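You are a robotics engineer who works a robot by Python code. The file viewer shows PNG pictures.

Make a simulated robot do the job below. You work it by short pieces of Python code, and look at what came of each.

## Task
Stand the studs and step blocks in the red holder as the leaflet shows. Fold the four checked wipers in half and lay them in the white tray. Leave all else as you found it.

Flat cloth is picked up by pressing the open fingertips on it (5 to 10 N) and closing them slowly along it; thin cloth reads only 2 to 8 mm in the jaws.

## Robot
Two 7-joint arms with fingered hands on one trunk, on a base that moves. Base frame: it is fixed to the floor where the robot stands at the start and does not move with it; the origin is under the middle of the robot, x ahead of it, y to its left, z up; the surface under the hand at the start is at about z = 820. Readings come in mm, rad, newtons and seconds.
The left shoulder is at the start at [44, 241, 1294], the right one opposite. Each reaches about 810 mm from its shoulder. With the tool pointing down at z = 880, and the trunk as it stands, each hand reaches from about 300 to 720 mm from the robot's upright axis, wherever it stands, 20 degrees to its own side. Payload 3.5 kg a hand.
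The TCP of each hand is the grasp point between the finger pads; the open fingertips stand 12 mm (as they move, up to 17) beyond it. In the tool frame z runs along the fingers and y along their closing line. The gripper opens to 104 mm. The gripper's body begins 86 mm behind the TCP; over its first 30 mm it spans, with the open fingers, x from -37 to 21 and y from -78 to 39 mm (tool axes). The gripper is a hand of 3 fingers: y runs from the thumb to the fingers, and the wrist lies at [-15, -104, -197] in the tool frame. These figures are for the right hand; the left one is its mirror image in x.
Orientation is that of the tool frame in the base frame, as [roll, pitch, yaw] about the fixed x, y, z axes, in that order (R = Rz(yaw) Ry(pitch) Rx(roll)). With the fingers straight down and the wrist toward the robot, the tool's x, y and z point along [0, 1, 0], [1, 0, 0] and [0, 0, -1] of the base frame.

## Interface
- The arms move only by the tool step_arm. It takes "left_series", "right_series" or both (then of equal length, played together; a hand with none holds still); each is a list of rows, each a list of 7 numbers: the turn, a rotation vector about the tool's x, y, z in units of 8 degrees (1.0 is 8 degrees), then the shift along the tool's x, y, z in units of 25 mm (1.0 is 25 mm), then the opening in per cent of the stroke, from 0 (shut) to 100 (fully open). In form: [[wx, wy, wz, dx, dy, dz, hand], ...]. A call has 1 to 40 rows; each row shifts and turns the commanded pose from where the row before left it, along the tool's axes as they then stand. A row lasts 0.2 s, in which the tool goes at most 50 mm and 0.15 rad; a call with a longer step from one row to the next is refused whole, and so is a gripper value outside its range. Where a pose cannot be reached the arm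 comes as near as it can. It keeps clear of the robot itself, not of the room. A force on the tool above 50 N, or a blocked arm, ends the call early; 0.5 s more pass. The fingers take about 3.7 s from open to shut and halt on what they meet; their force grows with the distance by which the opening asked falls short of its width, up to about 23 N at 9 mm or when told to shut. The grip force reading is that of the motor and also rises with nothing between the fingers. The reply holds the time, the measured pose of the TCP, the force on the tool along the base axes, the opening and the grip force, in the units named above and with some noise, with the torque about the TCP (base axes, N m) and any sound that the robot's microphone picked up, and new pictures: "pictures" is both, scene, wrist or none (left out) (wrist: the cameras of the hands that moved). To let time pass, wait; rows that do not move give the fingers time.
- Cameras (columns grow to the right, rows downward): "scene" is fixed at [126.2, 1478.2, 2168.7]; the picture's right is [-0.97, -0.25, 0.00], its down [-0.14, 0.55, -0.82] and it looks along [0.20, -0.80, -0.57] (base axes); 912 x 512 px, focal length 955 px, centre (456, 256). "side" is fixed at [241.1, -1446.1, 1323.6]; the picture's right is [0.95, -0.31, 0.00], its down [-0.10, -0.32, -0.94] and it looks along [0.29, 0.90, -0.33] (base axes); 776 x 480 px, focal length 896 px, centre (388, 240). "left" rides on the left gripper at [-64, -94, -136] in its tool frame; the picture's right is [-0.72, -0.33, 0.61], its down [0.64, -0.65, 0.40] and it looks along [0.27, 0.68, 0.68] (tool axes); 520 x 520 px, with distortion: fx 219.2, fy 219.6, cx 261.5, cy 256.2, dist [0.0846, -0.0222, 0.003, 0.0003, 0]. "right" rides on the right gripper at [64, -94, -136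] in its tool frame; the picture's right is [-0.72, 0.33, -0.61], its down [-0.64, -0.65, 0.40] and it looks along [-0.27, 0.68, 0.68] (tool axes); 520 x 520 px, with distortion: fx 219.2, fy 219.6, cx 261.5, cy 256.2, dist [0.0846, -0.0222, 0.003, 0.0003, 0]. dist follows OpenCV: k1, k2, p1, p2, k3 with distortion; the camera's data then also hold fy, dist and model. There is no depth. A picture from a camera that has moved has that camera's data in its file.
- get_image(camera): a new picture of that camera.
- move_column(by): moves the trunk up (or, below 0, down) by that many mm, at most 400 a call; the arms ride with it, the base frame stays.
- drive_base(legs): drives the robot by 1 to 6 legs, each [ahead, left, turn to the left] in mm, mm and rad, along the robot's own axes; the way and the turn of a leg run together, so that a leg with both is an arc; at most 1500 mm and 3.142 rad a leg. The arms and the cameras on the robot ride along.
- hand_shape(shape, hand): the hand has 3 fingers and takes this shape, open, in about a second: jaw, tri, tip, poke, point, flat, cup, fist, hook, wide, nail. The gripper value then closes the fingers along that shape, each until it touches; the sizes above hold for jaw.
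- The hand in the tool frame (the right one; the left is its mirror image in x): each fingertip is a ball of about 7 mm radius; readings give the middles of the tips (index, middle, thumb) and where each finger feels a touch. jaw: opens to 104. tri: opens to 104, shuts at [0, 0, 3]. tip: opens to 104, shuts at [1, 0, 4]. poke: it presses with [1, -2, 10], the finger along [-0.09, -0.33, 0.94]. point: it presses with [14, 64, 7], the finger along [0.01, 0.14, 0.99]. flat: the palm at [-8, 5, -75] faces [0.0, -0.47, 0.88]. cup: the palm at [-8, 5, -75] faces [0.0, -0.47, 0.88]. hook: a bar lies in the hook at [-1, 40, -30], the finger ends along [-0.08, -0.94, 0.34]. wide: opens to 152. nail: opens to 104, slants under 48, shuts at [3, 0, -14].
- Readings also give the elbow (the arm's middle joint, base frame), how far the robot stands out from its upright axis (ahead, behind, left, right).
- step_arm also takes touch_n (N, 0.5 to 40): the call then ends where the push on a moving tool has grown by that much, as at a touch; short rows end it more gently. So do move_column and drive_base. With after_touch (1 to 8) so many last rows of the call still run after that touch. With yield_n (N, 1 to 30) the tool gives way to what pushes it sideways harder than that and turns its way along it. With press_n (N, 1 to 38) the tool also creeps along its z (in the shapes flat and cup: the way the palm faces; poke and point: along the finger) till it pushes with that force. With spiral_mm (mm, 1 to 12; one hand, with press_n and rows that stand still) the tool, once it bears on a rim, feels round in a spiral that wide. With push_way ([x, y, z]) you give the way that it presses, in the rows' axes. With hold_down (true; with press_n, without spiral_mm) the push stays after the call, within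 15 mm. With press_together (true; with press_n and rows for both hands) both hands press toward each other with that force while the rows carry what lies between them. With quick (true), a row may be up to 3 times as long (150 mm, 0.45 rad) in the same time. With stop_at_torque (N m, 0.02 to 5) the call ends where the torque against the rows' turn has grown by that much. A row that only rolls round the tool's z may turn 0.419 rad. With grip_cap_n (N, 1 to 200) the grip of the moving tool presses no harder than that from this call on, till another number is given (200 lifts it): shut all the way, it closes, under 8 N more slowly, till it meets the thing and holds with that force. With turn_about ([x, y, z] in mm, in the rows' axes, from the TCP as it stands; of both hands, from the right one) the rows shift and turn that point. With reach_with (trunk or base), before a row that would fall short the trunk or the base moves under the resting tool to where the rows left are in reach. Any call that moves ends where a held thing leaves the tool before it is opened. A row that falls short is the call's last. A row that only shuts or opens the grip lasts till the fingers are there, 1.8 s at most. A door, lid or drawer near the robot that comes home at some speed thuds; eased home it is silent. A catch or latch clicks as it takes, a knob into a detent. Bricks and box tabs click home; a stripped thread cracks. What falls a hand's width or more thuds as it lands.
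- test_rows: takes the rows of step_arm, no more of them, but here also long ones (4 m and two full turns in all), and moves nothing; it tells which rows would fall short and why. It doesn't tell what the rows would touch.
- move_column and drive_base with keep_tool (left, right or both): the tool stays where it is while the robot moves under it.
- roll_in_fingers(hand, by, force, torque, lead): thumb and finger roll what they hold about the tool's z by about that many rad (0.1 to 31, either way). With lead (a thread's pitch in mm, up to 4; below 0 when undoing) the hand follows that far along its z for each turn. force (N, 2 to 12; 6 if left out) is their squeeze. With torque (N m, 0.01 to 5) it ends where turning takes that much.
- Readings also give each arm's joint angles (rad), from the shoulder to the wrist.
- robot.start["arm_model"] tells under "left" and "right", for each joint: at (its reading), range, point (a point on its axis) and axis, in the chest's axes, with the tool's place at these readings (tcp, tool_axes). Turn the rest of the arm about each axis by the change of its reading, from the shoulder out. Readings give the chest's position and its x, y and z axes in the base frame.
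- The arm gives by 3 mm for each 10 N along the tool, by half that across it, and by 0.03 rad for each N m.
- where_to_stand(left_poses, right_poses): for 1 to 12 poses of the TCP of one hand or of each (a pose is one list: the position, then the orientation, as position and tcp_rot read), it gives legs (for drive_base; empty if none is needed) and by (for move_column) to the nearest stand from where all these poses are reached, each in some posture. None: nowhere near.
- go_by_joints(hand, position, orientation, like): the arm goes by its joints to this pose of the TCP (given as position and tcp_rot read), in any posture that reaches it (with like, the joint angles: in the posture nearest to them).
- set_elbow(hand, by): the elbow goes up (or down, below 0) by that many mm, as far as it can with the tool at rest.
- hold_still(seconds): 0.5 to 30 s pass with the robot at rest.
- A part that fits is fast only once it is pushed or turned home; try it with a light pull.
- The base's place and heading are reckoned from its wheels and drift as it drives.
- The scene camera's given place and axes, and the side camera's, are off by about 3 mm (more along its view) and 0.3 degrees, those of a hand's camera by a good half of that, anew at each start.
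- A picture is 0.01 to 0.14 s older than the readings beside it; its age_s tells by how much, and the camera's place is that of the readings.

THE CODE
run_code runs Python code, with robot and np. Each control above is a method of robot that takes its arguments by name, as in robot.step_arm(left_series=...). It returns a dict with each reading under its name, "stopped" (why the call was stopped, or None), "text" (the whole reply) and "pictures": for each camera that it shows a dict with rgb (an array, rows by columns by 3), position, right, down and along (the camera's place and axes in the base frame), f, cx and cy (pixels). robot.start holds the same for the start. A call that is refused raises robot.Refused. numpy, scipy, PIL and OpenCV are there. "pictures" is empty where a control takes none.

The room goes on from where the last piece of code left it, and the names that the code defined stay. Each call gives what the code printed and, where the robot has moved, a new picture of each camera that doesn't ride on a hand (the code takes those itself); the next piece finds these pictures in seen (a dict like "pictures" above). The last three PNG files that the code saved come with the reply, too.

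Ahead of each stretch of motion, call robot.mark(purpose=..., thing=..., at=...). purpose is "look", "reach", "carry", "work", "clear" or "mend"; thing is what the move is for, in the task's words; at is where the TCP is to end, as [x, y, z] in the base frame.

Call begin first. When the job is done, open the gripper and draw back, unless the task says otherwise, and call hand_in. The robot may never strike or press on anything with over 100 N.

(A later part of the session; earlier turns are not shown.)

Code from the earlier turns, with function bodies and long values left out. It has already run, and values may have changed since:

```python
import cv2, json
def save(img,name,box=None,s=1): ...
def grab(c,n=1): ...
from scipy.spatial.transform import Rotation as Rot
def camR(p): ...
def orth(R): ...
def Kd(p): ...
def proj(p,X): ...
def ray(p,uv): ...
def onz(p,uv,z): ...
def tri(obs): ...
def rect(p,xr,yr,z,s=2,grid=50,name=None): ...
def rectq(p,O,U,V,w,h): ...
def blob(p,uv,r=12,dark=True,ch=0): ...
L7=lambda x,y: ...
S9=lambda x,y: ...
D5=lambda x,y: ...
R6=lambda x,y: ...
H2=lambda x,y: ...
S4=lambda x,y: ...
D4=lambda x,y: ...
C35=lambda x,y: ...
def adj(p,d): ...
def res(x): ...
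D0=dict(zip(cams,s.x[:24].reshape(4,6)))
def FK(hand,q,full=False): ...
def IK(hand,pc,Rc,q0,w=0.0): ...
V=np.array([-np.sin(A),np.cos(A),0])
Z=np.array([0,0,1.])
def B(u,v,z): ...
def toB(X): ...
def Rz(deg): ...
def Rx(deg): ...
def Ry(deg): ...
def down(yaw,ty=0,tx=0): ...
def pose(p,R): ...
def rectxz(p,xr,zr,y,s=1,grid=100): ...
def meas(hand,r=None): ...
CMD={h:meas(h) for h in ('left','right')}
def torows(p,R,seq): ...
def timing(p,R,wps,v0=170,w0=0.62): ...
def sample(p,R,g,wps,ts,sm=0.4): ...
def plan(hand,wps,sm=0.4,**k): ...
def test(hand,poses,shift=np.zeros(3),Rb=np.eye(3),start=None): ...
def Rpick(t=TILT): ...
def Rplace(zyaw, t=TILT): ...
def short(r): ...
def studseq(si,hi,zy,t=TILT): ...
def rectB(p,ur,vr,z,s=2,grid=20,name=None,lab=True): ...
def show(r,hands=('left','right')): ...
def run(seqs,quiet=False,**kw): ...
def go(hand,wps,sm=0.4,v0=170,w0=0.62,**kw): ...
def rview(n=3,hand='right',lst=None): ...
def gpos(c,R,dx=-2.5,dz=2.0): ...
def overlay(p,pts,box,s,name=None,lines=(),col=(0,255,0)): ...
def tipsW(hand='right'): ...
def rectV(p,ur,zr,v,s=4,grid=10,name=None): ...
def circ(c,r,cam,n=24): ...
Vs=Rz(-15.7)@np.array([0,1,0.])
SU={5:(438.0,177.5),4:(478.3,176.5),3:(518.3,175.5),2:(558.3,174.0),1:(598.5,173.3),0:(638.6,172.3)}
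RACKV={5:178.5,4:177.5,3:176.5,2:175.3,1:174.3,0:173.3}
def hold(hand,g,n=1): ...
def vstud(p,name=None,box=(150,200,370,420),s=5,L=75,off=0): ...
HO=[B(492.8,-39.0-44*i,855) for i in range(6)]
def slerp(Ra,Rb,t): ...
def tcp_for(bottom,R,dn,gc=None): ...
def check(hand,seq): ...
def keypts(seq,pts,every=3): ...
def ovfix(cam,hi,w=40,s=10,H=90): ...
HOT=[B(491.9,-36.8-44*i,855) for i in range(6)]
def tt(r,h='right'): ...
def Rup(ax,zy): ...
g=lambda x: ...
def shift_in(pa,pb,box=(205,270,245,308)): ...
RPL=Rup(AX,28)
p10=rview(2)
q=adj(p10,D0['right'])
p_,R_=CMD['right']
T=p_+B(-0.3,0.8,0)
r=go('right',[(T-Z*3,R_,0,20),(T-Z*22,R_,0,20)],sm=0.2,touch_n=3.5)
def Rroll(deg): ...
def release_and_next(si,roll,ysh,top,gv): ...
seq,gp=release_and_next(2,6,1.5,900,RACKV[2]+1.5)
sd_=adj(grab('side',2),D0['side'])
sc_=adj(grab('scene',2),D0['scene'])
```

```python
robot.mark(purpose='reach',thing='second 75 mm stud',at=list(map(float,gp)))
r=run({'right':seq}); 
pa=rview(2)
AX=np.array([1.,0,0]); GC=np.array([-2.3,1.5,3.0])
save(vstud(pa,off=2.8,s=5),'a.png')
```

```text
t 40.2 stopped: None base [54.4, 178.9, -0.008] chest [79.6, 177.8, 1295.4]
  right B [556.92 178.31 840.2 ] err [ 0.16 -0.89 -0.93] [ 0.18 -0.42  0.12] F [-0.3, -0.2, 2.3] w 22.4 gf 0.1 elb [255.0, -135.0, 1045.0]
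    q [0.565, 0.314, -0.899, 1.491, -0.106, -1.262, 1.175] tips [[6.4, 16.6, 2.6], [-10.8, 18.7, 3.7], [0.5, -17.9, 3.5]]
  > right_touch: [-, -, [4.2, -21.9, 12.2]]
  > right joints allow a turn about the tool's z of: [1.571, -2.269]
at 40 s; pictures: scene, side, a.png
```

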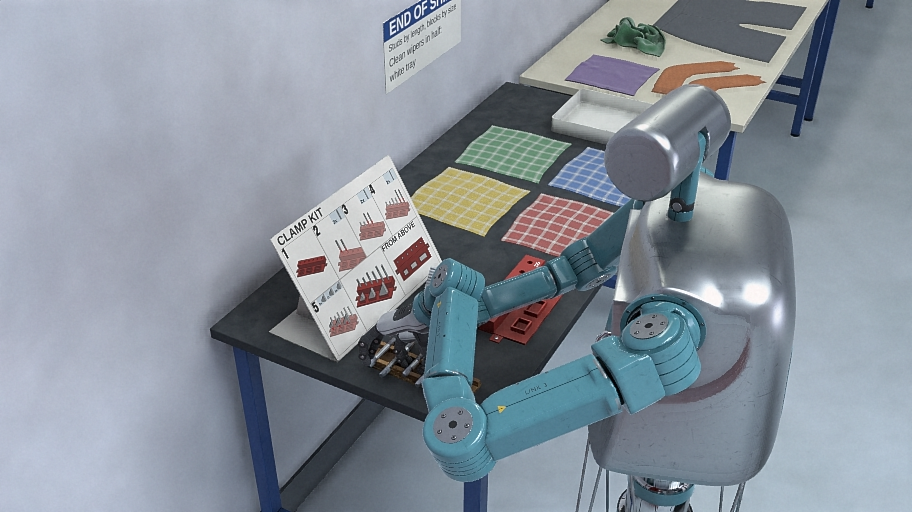

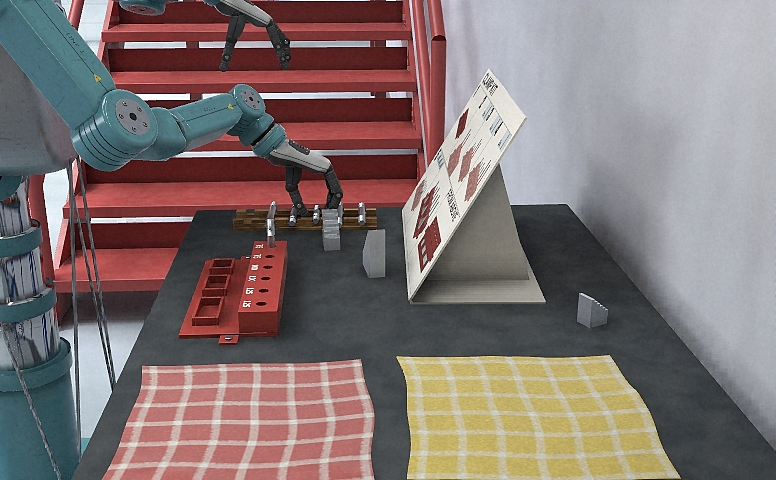

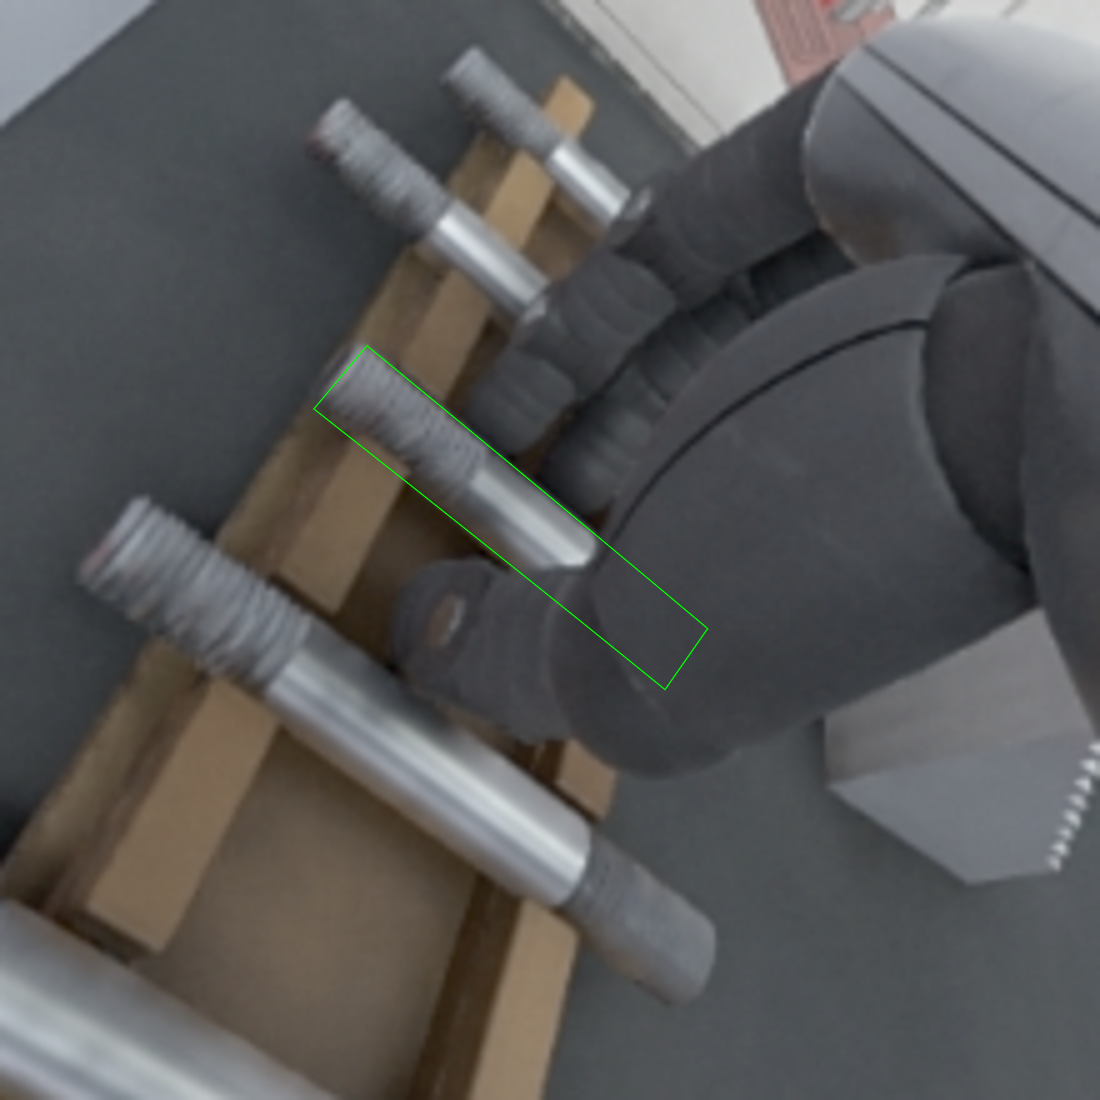

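```python
def sync(h='right'): CMD[h]=meas(h)
def close_stud(ysh,cap=7):
    sync(); p_,R_=CMD['right']; yv=R_[:,1]
    r=run({'right':[(p_+yv*ysh*0.5,R_,10),(p_+yv*ysh,R_,0)]+[(p_+yv*ysh,R_,0)]*3},quiet=True,grip_cap_n=cap); tt(r); return r
def carry_plan(hi,dn,clear,gc,ax=(1,0,0),zy=28):
    global GC,AX,RPL
    GC=np.array(gc,float); AX=np.array(ax,float)/np.linalg.norm(ax); RPL=Rup(AX,zy)
    p_,R_=CMD['right']; T=tcp_for(HO[hi]+Z*8,RPL,dn)
    w2=p_+Z*50
    w4=T.copy(); w4[2]=max(T[2]+18,clear+dn+12)
    wm=0.5*w2+0.5*w4; wm[2]=max(w4[2],w2[2]+35)
    return plan('right',[(p_+Z*12,R_,0,40),(w2,R_,0,100),(wm,slerp(R_,RPL,0.5),0),(w4,RPL,0),(T+Z*10,RPL,0,80),(T,RPL,0,40)],0.5,w0=0.5),T
HO=[B(492.4,-38.9-44*i,855) for i in range(6)]
r=close_stud(1.4)
pb=rview(2); GC=np.array([-2.3,0,3.0])
save(vstud(pb,off=2,s=5),'a.png')
seq,T=carry_plan(1,39.5,900,[-2.3,0,3.2]); check('right',seq); keypts(seq,[(0,0,0),GC-AX*40,(-11,45,-35),(-15,-71,-153)],2)
```

```text
42.0 None w 12.8 gf 6.7 tips [[5.5, 13.1, 2.6], [-11.2, 12.9, 3.0], [-0.3, -10.7, 2.2]] touch [[6.3, 7.2, 1.7], [-10.5, 6.6, 2.3], [0.4, -3.6, 2.2]] F [-0.1, 0.7, 0.0]
27 rows: every row is in reach
0 [558. 178. 842.] [558. 136. 839.] [599. 167. 882.] [472. 166. 987.]
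2 [558. 178. 859.] [558. 136. 856.] [599. 167. 899.] [ 472.  166. 1004.]
4 [556. 171. 890.] [555. 129. 885.] [597. 157. 929.] [ 467.  155. 1033.]
6 [549. 144. 906.] [546. 103. 895.] [586. 122. 945.] [ 451.  112. 1040.]
8 [542. 114. 920.] [537.  76. 902.] [574.  83. 957.] [ 432.   66. 1040.]
10 [534.  83. 934.] [528.  49. 910.] [562.  45. 967.] [ 413.   24. 1037.]
12 [526.  53. 947.] [520.  24. 917.] [549.   7. 975.] [ 395.  -14. 1030.]
14 [518.  23. 952.] [513.  -0. 916.] [536. -28. 972.] [ 377.  -49. 1013.]
16 [510.  -8. 952.] [506. -24. 912.] [524. -63. 964.] [362. -78. 991.]
18 [502. -38. 952.] [501. -47. 910.] [512. -95. 955.] [ 347. -104.  969.]
20 [494. -68. 951.] [495. -70. 909.] [ 501. -125.  946.] [ 335. -125.  948.]
22 [490. -84. 937.] [492. -82. 895.] [ 495. -141.  926.] [ 329. -136.  923.]
24 [490. -85. 912.] [492. -83. 870.] [ 495. -142.  901.] [ 329. -136.  897.]
26 [490. -85. 905.] [492. -83. 862.] [ 495. -142.  894.] [ 329. -136.  890.]
at 42 s; pictures: scene, side, a.png
```

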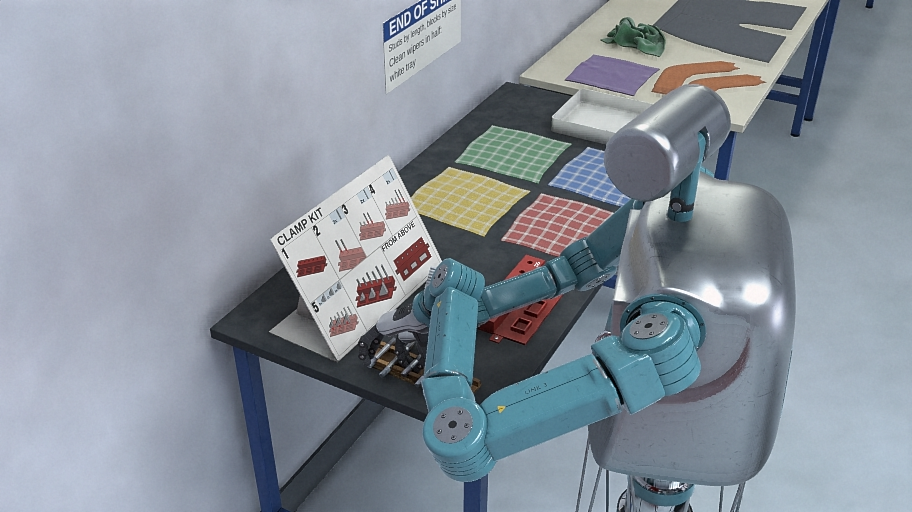

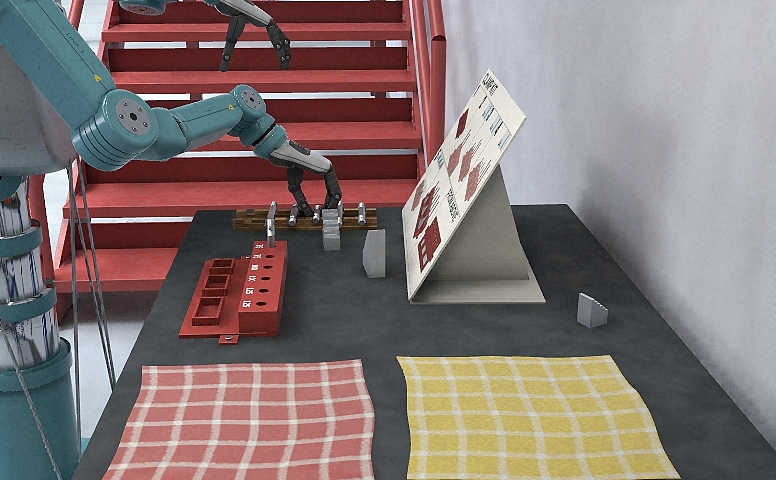

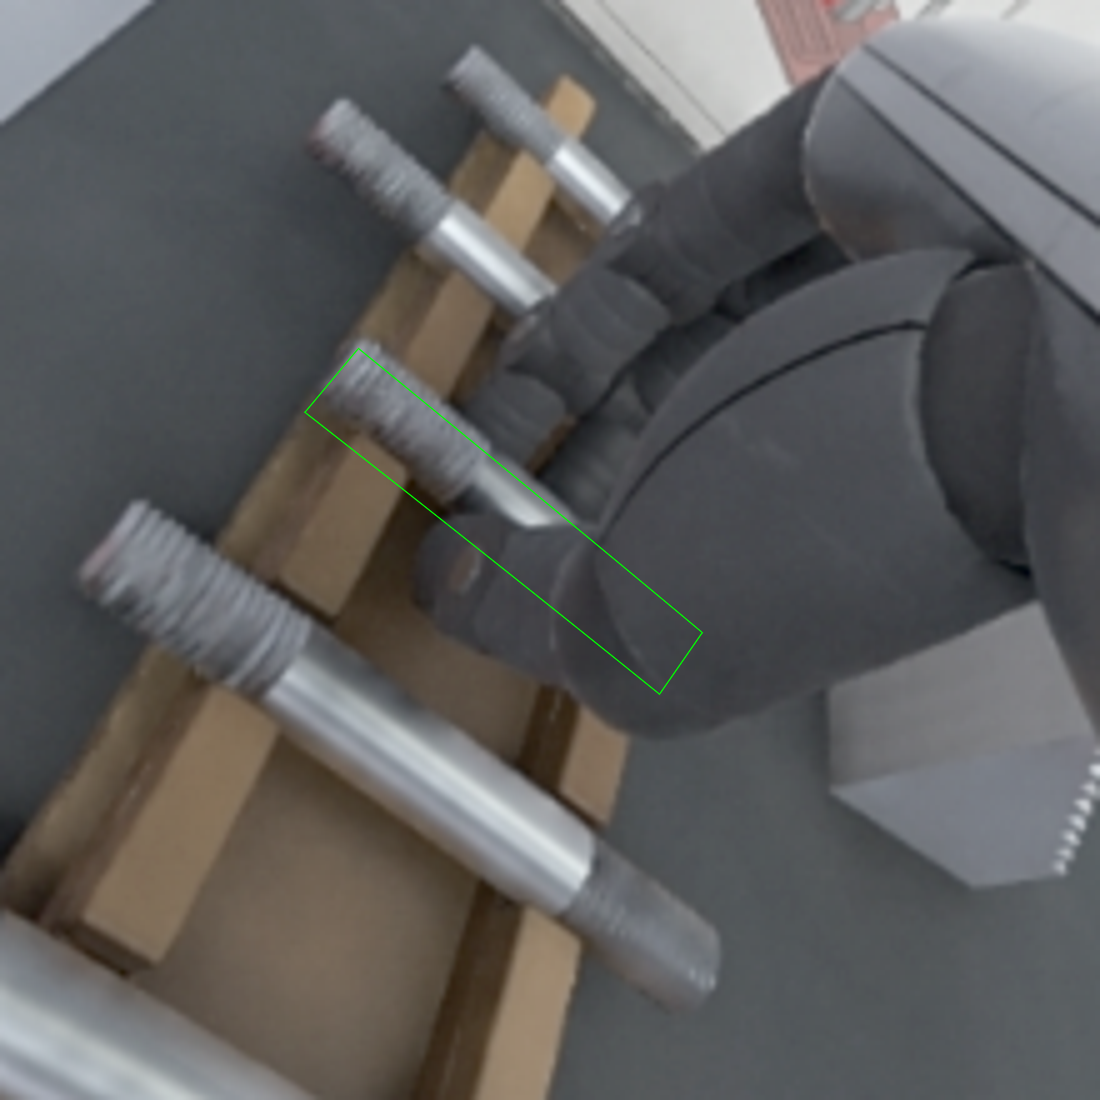

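```python
def look_insert(hi,L,off):
    p=rview(2); sd_=adj(grab('side',3),D0['side']); sc_=adj(grab('scene',3),D0['scene'])
    save(np.hstack([vstud(p,L=L,off=off,s=5,box=(160,220,340,400)),cv2.resize(rectB(adj(p,D0['right']),(440,540),(toB(HO[hi])[1]-50,toB(HO[hi])[1]+50),855,9,10),(900,900))]),'a.png')
    save(np.hstack([ovfix(sd_,hi,w=55,s=8,H=L+10),ovfix(sc_,hi,w=44,s=10,H=L+10)]),'c.png')
    return p,sd_,sc_
def ovfix(cam,hi,w=40,s=10,H=90):
    c=proj(cam,HOT[hi]+Z*H*0.45).astype(int); box=(c[0]-w,c[1]-w,c[0]+w,c[1]+w)
    d=np.cross(Z,HOT[hi]-cam['position']); d*=6.8/np.linalg.norm(d)
    return overlay(cam,[],box,s,None,[[HOT[hi]+d,HOT[hi]+d+Z*H],[HOT[hi]-d,HOT[hi]-d+Z*H]])
seq,T=carry_plan(1,39.5,908,[-2.3,1.6,1.8])
robot.mark(purpose='carry',thing='second 75 mm stud',at=list(map(float,T-Z*23)))
r=run({'right':seq}); tt(r)
if not r['stopped']: pc,sd_,sc_=look_insert(1,75,2)
```

```text
t 47.7 stopped: None base [54.4, 178.9, -0.008] chest [79.8, 177.8, 1295.4]
  right B [489.45 -83.61 903.4 ] err [-0.7  -0.52 -1.4 ] [-0.29  0.   -0.01] F [-0.5, 2.2, -1.7] w 12.8 gf 7.1 elb [3.0, -91.0, 1008.0]
    q [-0.346, 0.058, 0.403, 1.585, -0.468, 0.431, 2.213] tips [[5.5, 13.1, 2.6], [-11.2, 12.9, 3.0], [0.2, -11.7, 1.6]]
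  > right_touch: [[5.5, 7.5, 1.9], [-11.1, 6.8, 1.8], [0.2, -5.5, 1.6]]
  > right joints allow a turn about the tool's z of: [1.396, -1.396]
47.7 None w 12.8 gf 7.1 tips [[5.5, 13.1, 2.6], [-11.2, 12.9, 3.0], [0.2, -11.7, 1.6]] touch [[5.5, 7.5, 1.9], [-11.1, 6.8, 1.8], [0.2, -5.5, 1.6]] F [-0.5, 2.2, -1.7]
at 48 s; pictures: scene, side, a.png, c.png
```

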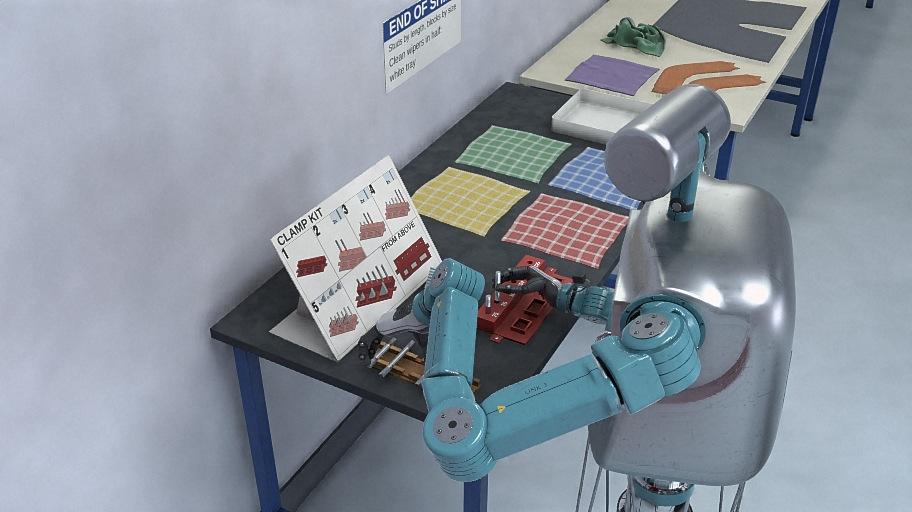

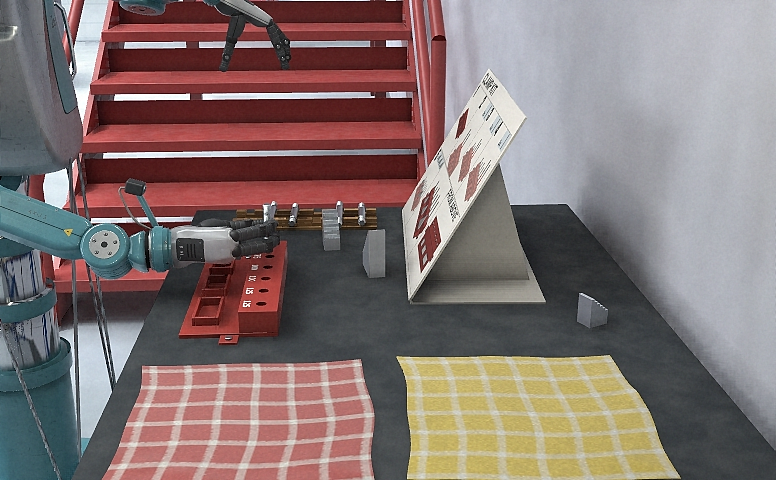

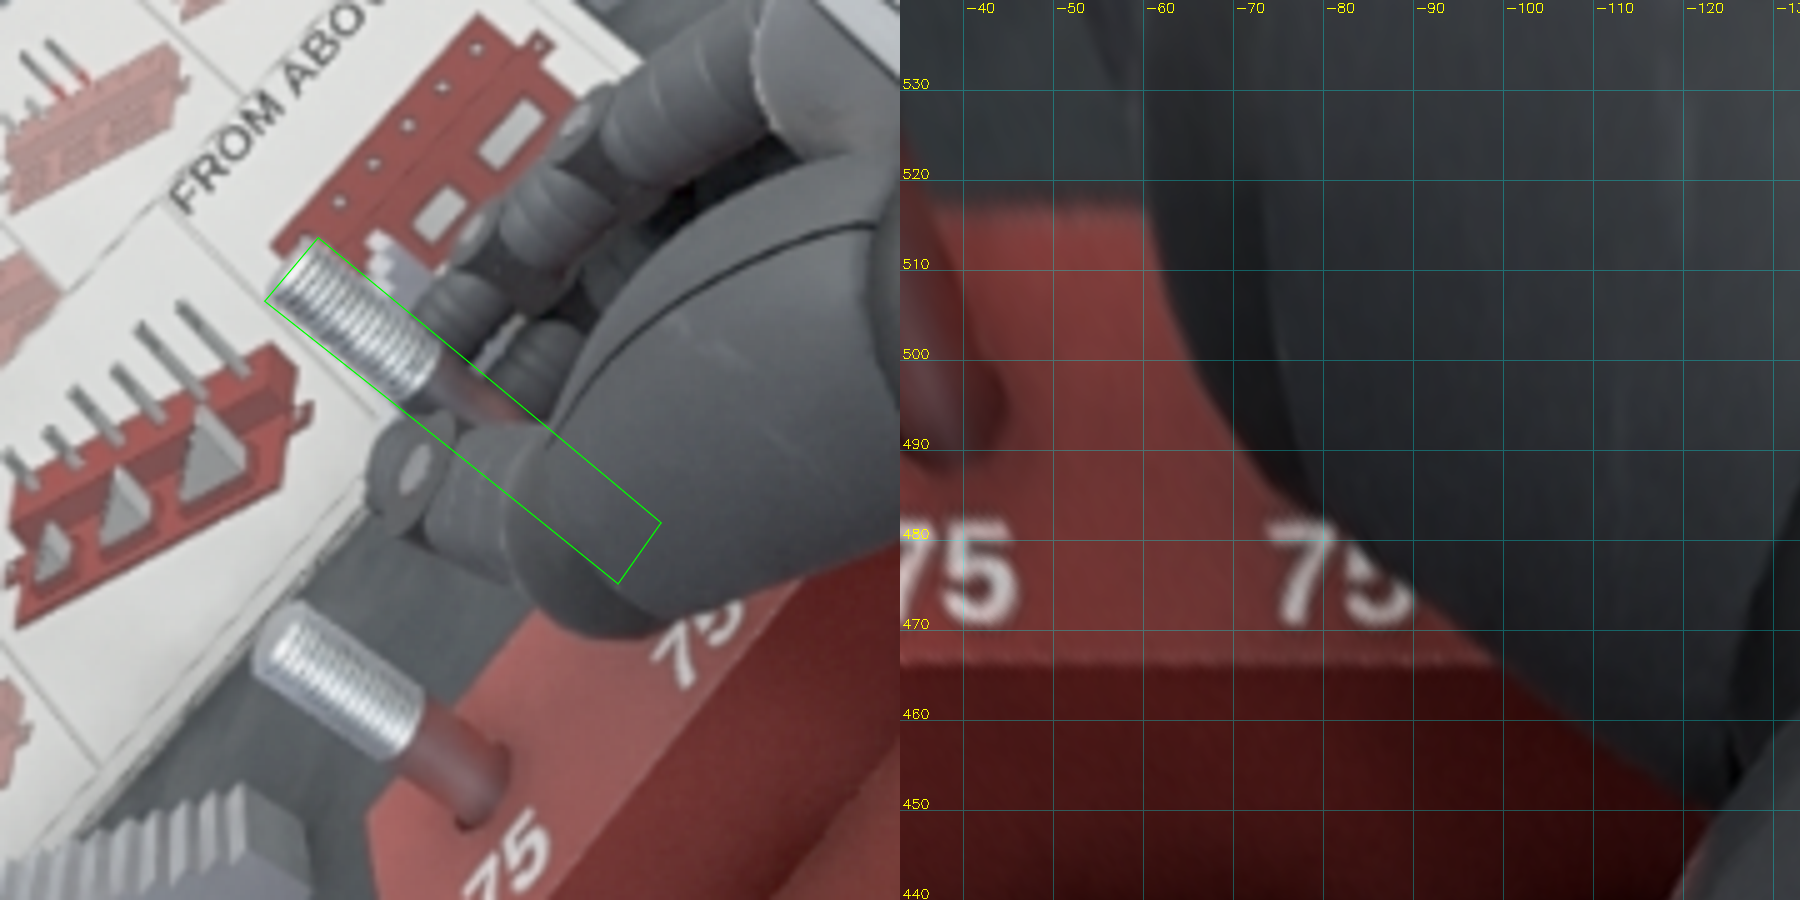

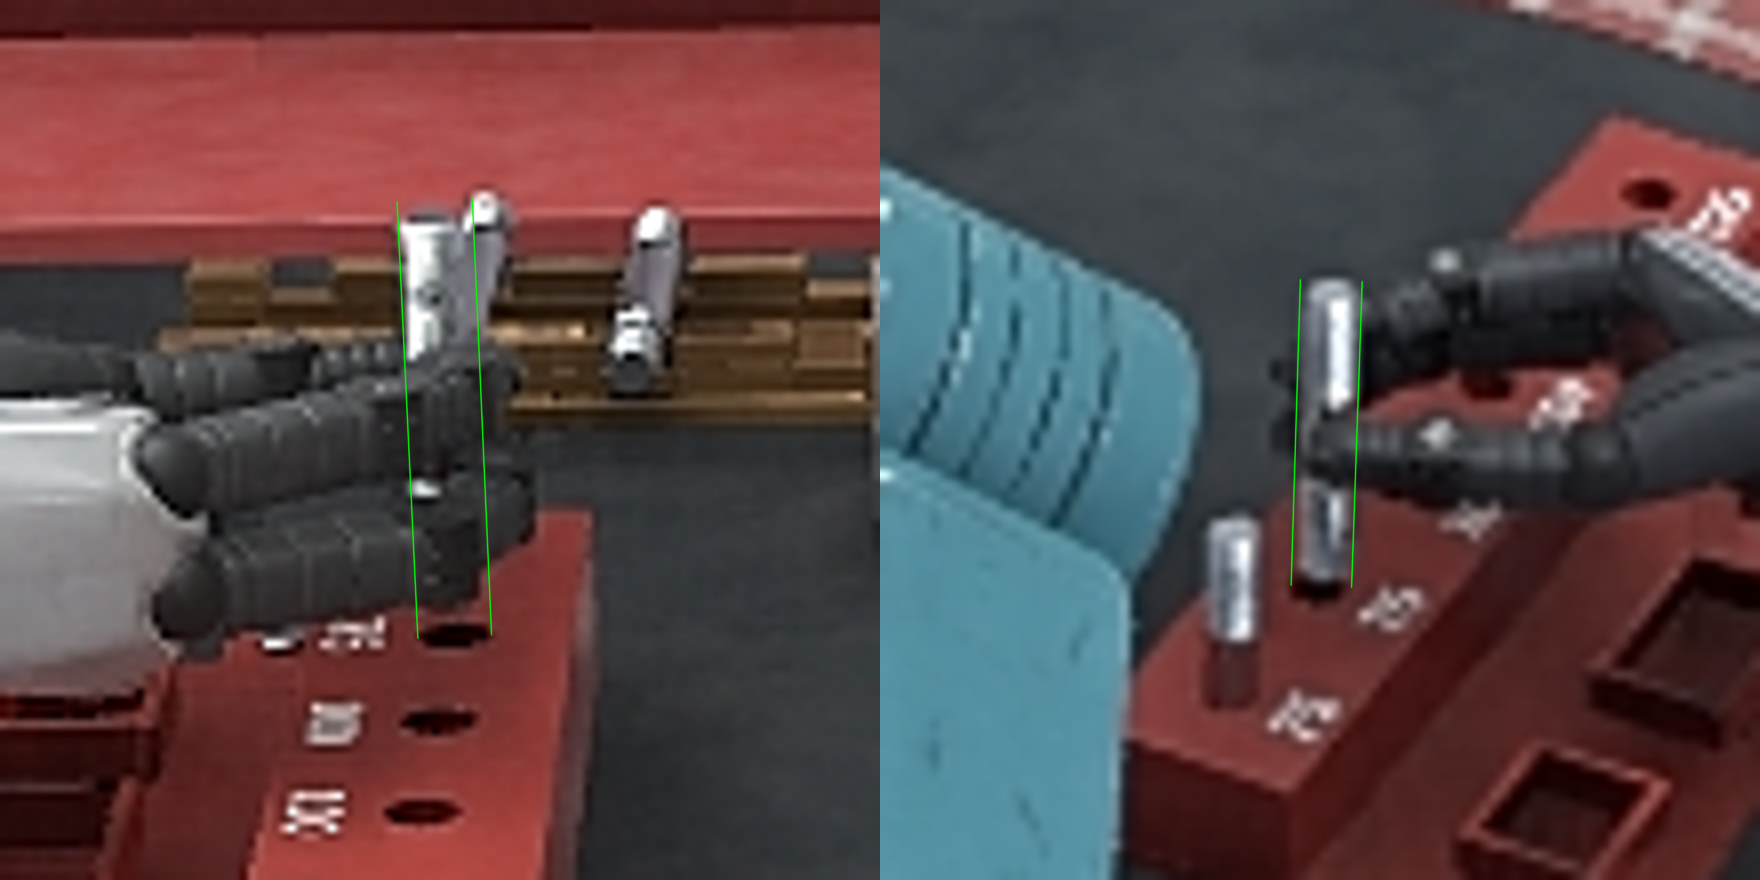

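```python
def insert(du,dv,zend):
    p_,R_=CMD['right']; T=p_+B(du,dv,0); dz=meas('right')[0][2]-zend
    r=go('right',[(T-Z*2,R_,0,15),(T-Z*dz,R_,0,22)],sm=0.2,touch_n=3.5); tt(r); return r
r=insert(1.6,1.3,881.5)
```

```text
t 49.5 stopped: None base [54.4, 178.9, -0.008] chest [79.8, 177.7, 1295.4]
  right B [491.01 -82.07 881.  ] err [-0.67 -0.28 -1.9 ] [-0.23  0.   -0.01] F [0.0, 1.9, -1.4] w 12.8 gf 7.6 elb [16.0, -88.0, 1004.0]
    q [-0.298, 0.045, 0.417, 1.47, -0.459, 0.506, 2.166] tips [[5.5, 13.1, 2.6], [-11.2, 12.9, 3.0], [-0.1, -10.2, 1.6]]
  > right_touch: [[6.1, 6.7, 2.7], [-11.5, 7.2, 1.6], [0.3, -4.9, 1.6]]
  > right joints allow a turn about the tool's z of: [1.396, -1.047]
49.5 None w 12.8 gf 7.6 tips [[5.5, 13.1, 2.6], [-11.2, 12.9, 3.0], [-0.1, -10.2, 1.6]] touch [[6.1, 6.7, 2.7], [-11.5, 7.2, 1.6], [0.3, -4.9, 1.6]] F [0.0, 1.9, -1.4]
at 50 s; pictures: scene, side
```

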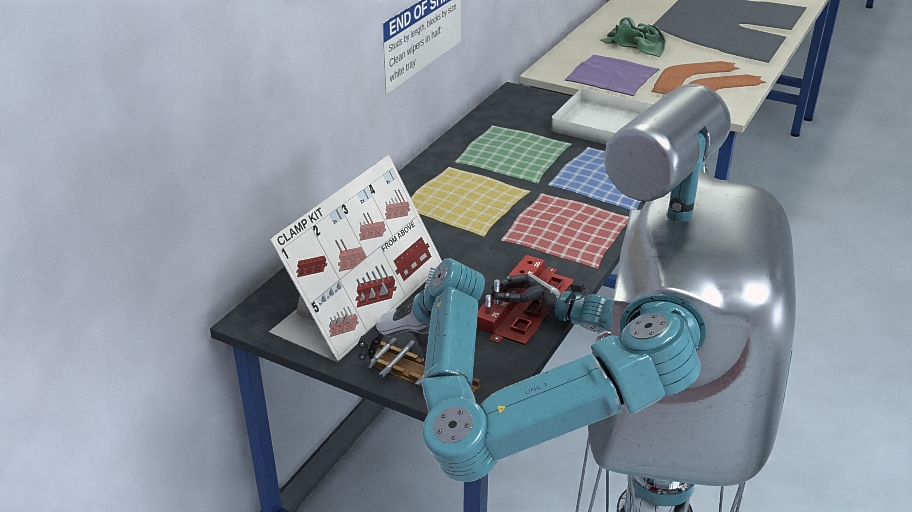

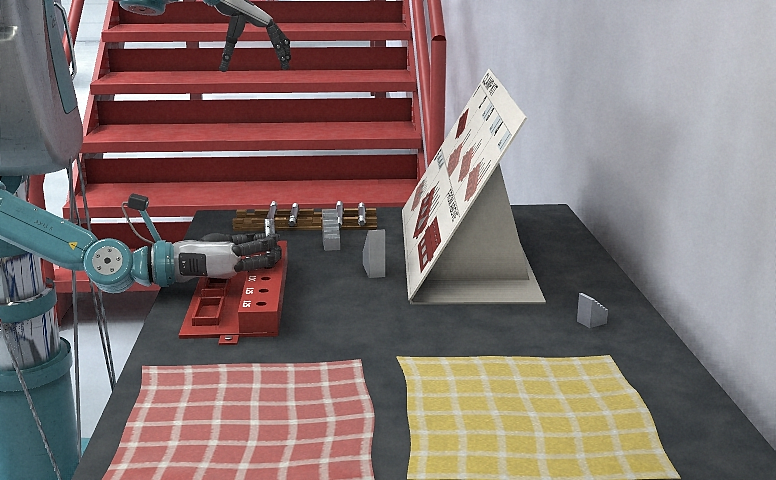

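```python
def release_and_next(si,roll,ysh,top,gv,name):
    sync(); p_,R_=CMD['right']
    robot.mark(purpose='clear',thing='stud in the holder',at=list(map(float,p_-R_[:,2]*25+Z*20)))
    r=run({'right':hold('right',21,1)},quiet=True); tt(r)
    RG=Rroll(roll); gp=B(SU[si][0],gv,838.3)-RG@np.array([-2.3,ysh,1.9])
    w1=p_-R_[:,2]*25+Z*15; w2=w1.copy(); w2[2]=max(top+40,w1[2]+10)
    w3=gp+Z*75
    wm=0.5*w2+0.5*w3; wm[2]=max(w2[2],w3[2])+5
    seq=plan('right',[(w1,R_,21,80),(w2,slerp(R_,RG,0.05),21,130),(wm,slerp(R_,RG,0.58),21),(gp+Z*50,RG,21),(gp+Z*20,RG,21,80),(gp,RG,21,40)],0.4)
    robot.mark(purpose='reach',thing=name,at=list(map(float,gp)))
    return seq,gp
def reach_ok(hand,seq):
    rows=torows(*CMD[hand],seq if len(seq)<=40 else seq[::-2][::-1]); t=robot.test_rows(**{hand+'_series':rows})['text'].split('\n')[0]
    if not t.startswith('every'): print(t)
    return t.startswith('every')
seq,gp=release_and_next(3,3,0,900,RACKV[3]+1.5,'first 100 mm stud')
keypts(seq,[(0,0,0),(-11,45,-35),(-15,-71,-153)],3)
if reach_ok('right',seq):
    r=run({'right':seq})
    if not r['stopped']:
        r=close_stud(0,8)
        pb=rview(2); GC=np.array([-2.3,0,1.8]); AX=np.array([1.,0,0])
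        save(vstud(pb,L=100,off=2,s=5),'a.png')
```

```text
50.7 None w 22.4 gf 0.1 tips [[5.5, 17.3, 4.3], [-10.9, 18.4, 3.5], [-0.1, -17.7, 3.6]] touch None F [-0.3, 2.2, -0.8]
0 [488. -85. 883.] [ 493. -141.  872.] [ 327. -135.  868.]
3 [473. -98. 925.] [ 478. -155.  917.] [ 313. -152.  916.]
6 [480. -51. 942.] [ 492. -108.  949.] [ 329. -121.  970.]
9 [490.   6. 944.] [510. -44. 966.] [ 354.  -66. 1015.]
12 [500.  69. 934.] [530.  32. 967.] [ 385.   10. 1044.]
15 [512. 141. 906.] [551. 120. 943.] [ 420.  109. 1044.]
18 [518. 180. 869.] [561. 168. 906.] [ 439.  167. 1018.]
21 [518. 180. 842.] [561. 168. 880.] [439. 167. 991.]
22 [518. 180. 840.] [561. 168. 878.] [439. 167. 989.]
t 56.0 stopped: None base [54.4, 178.9, -0.008] chest [79.7, 177.8, 1295.8]
  right B [517.98 180.77 840.7 ] err [-0.15  0.52  0.5 ] [-0.18  0.29 -0.11] F [0.5, -0.1, -0.3] w 19.8 gf 0.0 elb [244.0, -146.0, 1042.0]
    q [0.529, 0.354, -0.946, 1.623, -0.075, -1.349, 1.223] tips [[6.8, 17.4, 4.1], [-10.9, 18.4, 3.5], [0.6, -19.6, 3.2]]
  > right joints allow a turn about the tool's z of: [1.745, -2.618]
57.8 None w 9.0 gf 8.1 tips [[6.6, 10.2, 4.2], [-10.7, 11.1, 3.2], [0.1, -11.2, 2.7]] touch [[6.5, 5.6, 3.8], [-9.5, 5.8, 2.5], [0.0, -5.6, 3.4]] F [0.4, -0.2, 0.0]
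at 58 s; pictures: scene, side, a.png
```

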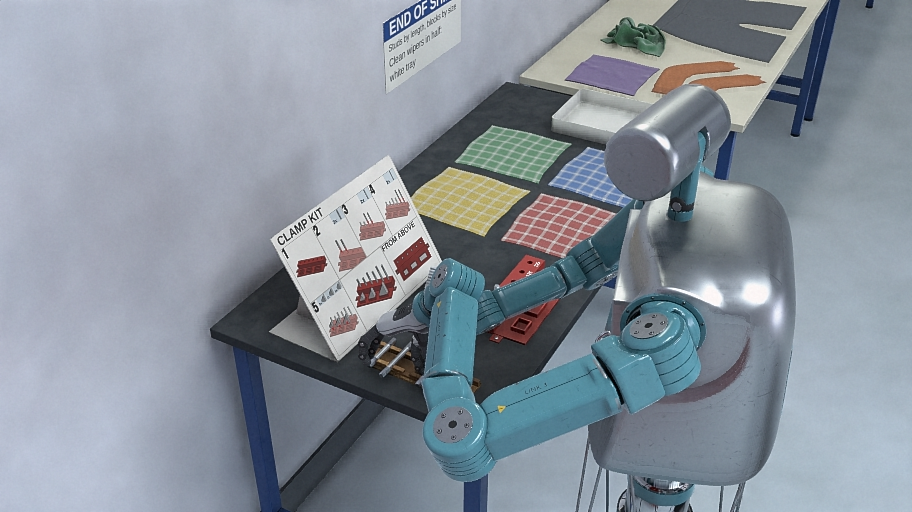

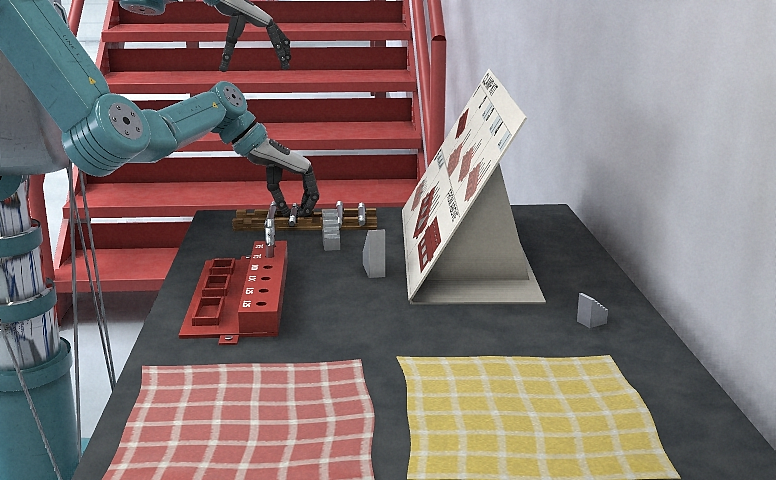

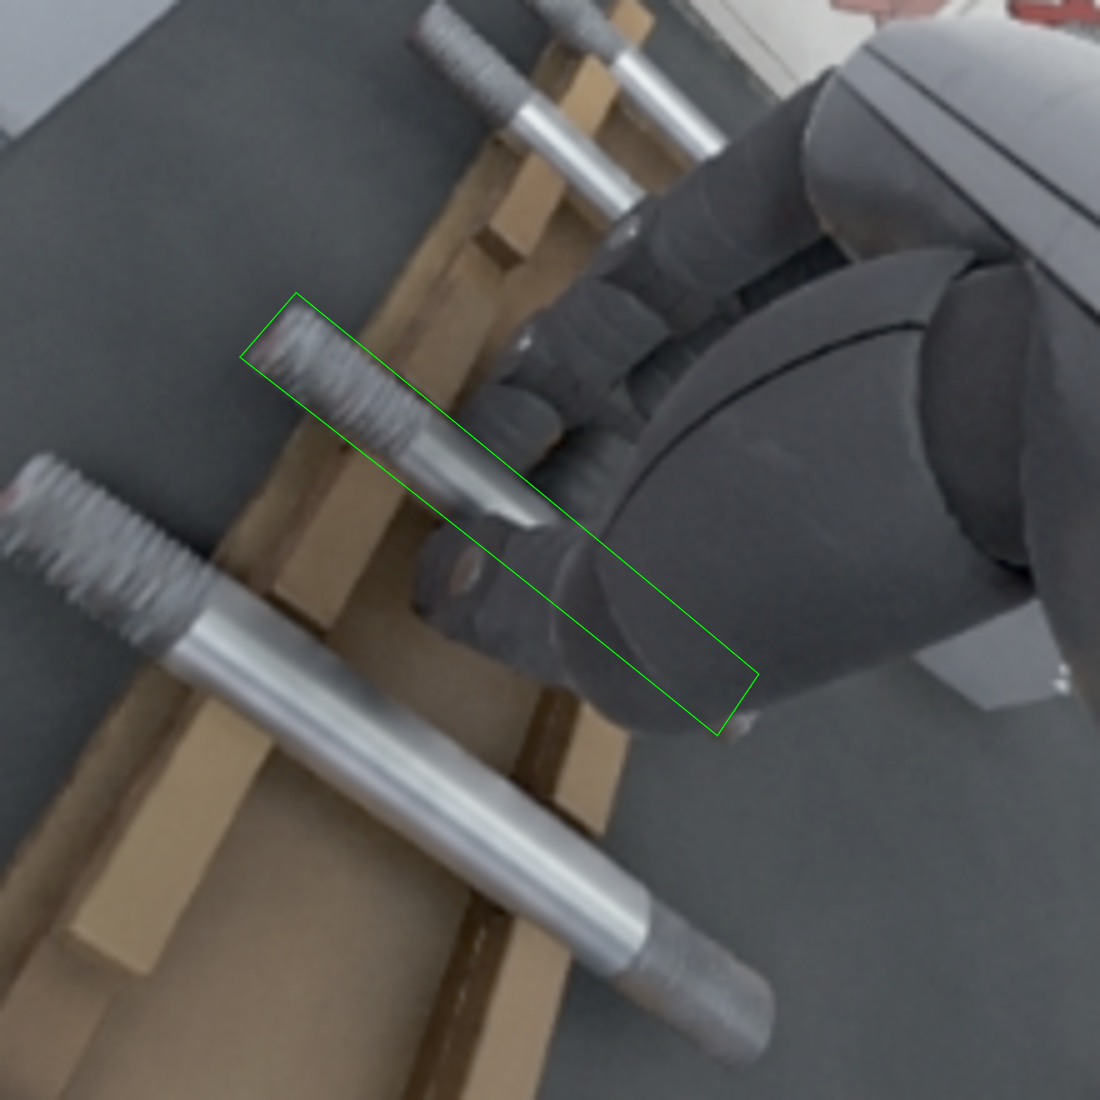

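```python
HO=[B(493.0,-38.2-44*i,855) for i in range(6)]
sync()
seq,T=carry_plan(2,53.5,908,[-2.3,0,3.0])
keypts(seq,[(0,0,0),GC-AX*53.5,(-11,45,-35),(-15,-71,-153)],3)
robot.mark(purpose='carry',thing='first 100 mm stud',at=list(map(float,T-Z*35)))
if reach_ok('right',seq):
    r=run({'right':seq}); tt(r)
    if not r['stopped']: pc,sd_,sc_=look_insert(2,100,3.5)
```

```text
0 [518. 181. 842.] [517. 125. 839.] [561. 169. 880.] [438. 166. 991.]
3 [518. 179. 876.] [517. 123. 873.] [561. 167. 914.] [ 438.  164. 1025.]
6 [514. 138. 913.] [510.  84. 899.] [553. 115. 951.] [ 420.  102. 1049.]
9 [510.  84. 943.] [502.  36. 914.] [541.  48. 976.] [ 397.   26. 1055.]
12 [505.  29. 969.] [496.  -8. 929.] [528. -17. 995.] [ 375.  -41. 1052.]
15 [500. -25. 974.] [493. -50. 924.] [516. -79. 988.] [ 355.  -98. 1022.]
18 [495. -79. 974.] [492. -90. 919.] [ 505. -137.  975.] [ 340. -145.  988.]
21 [ 491. -125.  965.] [ 493. -124.  910.] [ 496. -182.  955.] [ 331. -177.  953.]
24 [ 491. -128.  926.] [ 493. -126.  871.] [ 495. -185.  915.] [ 330. -179.  911.]
26 [ 491. -128.  919.] [ 493. -126.  863.] [ 495. -185.  908.] [ 330. -179.  904.]
t 63.5 stopped: None base [54.4, 178.9, -0.008] chest [79.7, 177.7, 1296.0]
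  right B [ 491.   -127.72  920.1 ] err [0.34 0.44 1.3 ] [-0.25 -0.21 -0.33] F [-0.8, 1.8, -1.2] w 9.0 gf 8.0 elb [-5.0, -122.0, 1016.0]
    q [-0.377, 0.155, 0.452, 1.593, -0.469, 0.433, 2.32] tips [[6.6, 10.2, 4.2], [-10.7, 11.1, 3.2], [0.1, -11.2, 2.7]]
  > right_touch: [[5.5, 6.1, 4.5], [-11.9, 5.1, 2.5], [-0.2, -6.2, 2.8]]
  > right joints allow a turn about the tool's z of: [1.396, -1.396]
63.5 None w 9.0 gf 8.0 tips [[6.6, 10.2, 4.2], [-10.7, 11.1, 3.2], [0.1, -11.2, 2.7]] touch [[5.5, 6.1, 4.5], [-11.9, 5.1, 2.5], [-0.2, -6.2, 2.8]] F [-0.8, 1.8, -1.2]
at 64 s; pictures: scene, side, a.png, c.png
```

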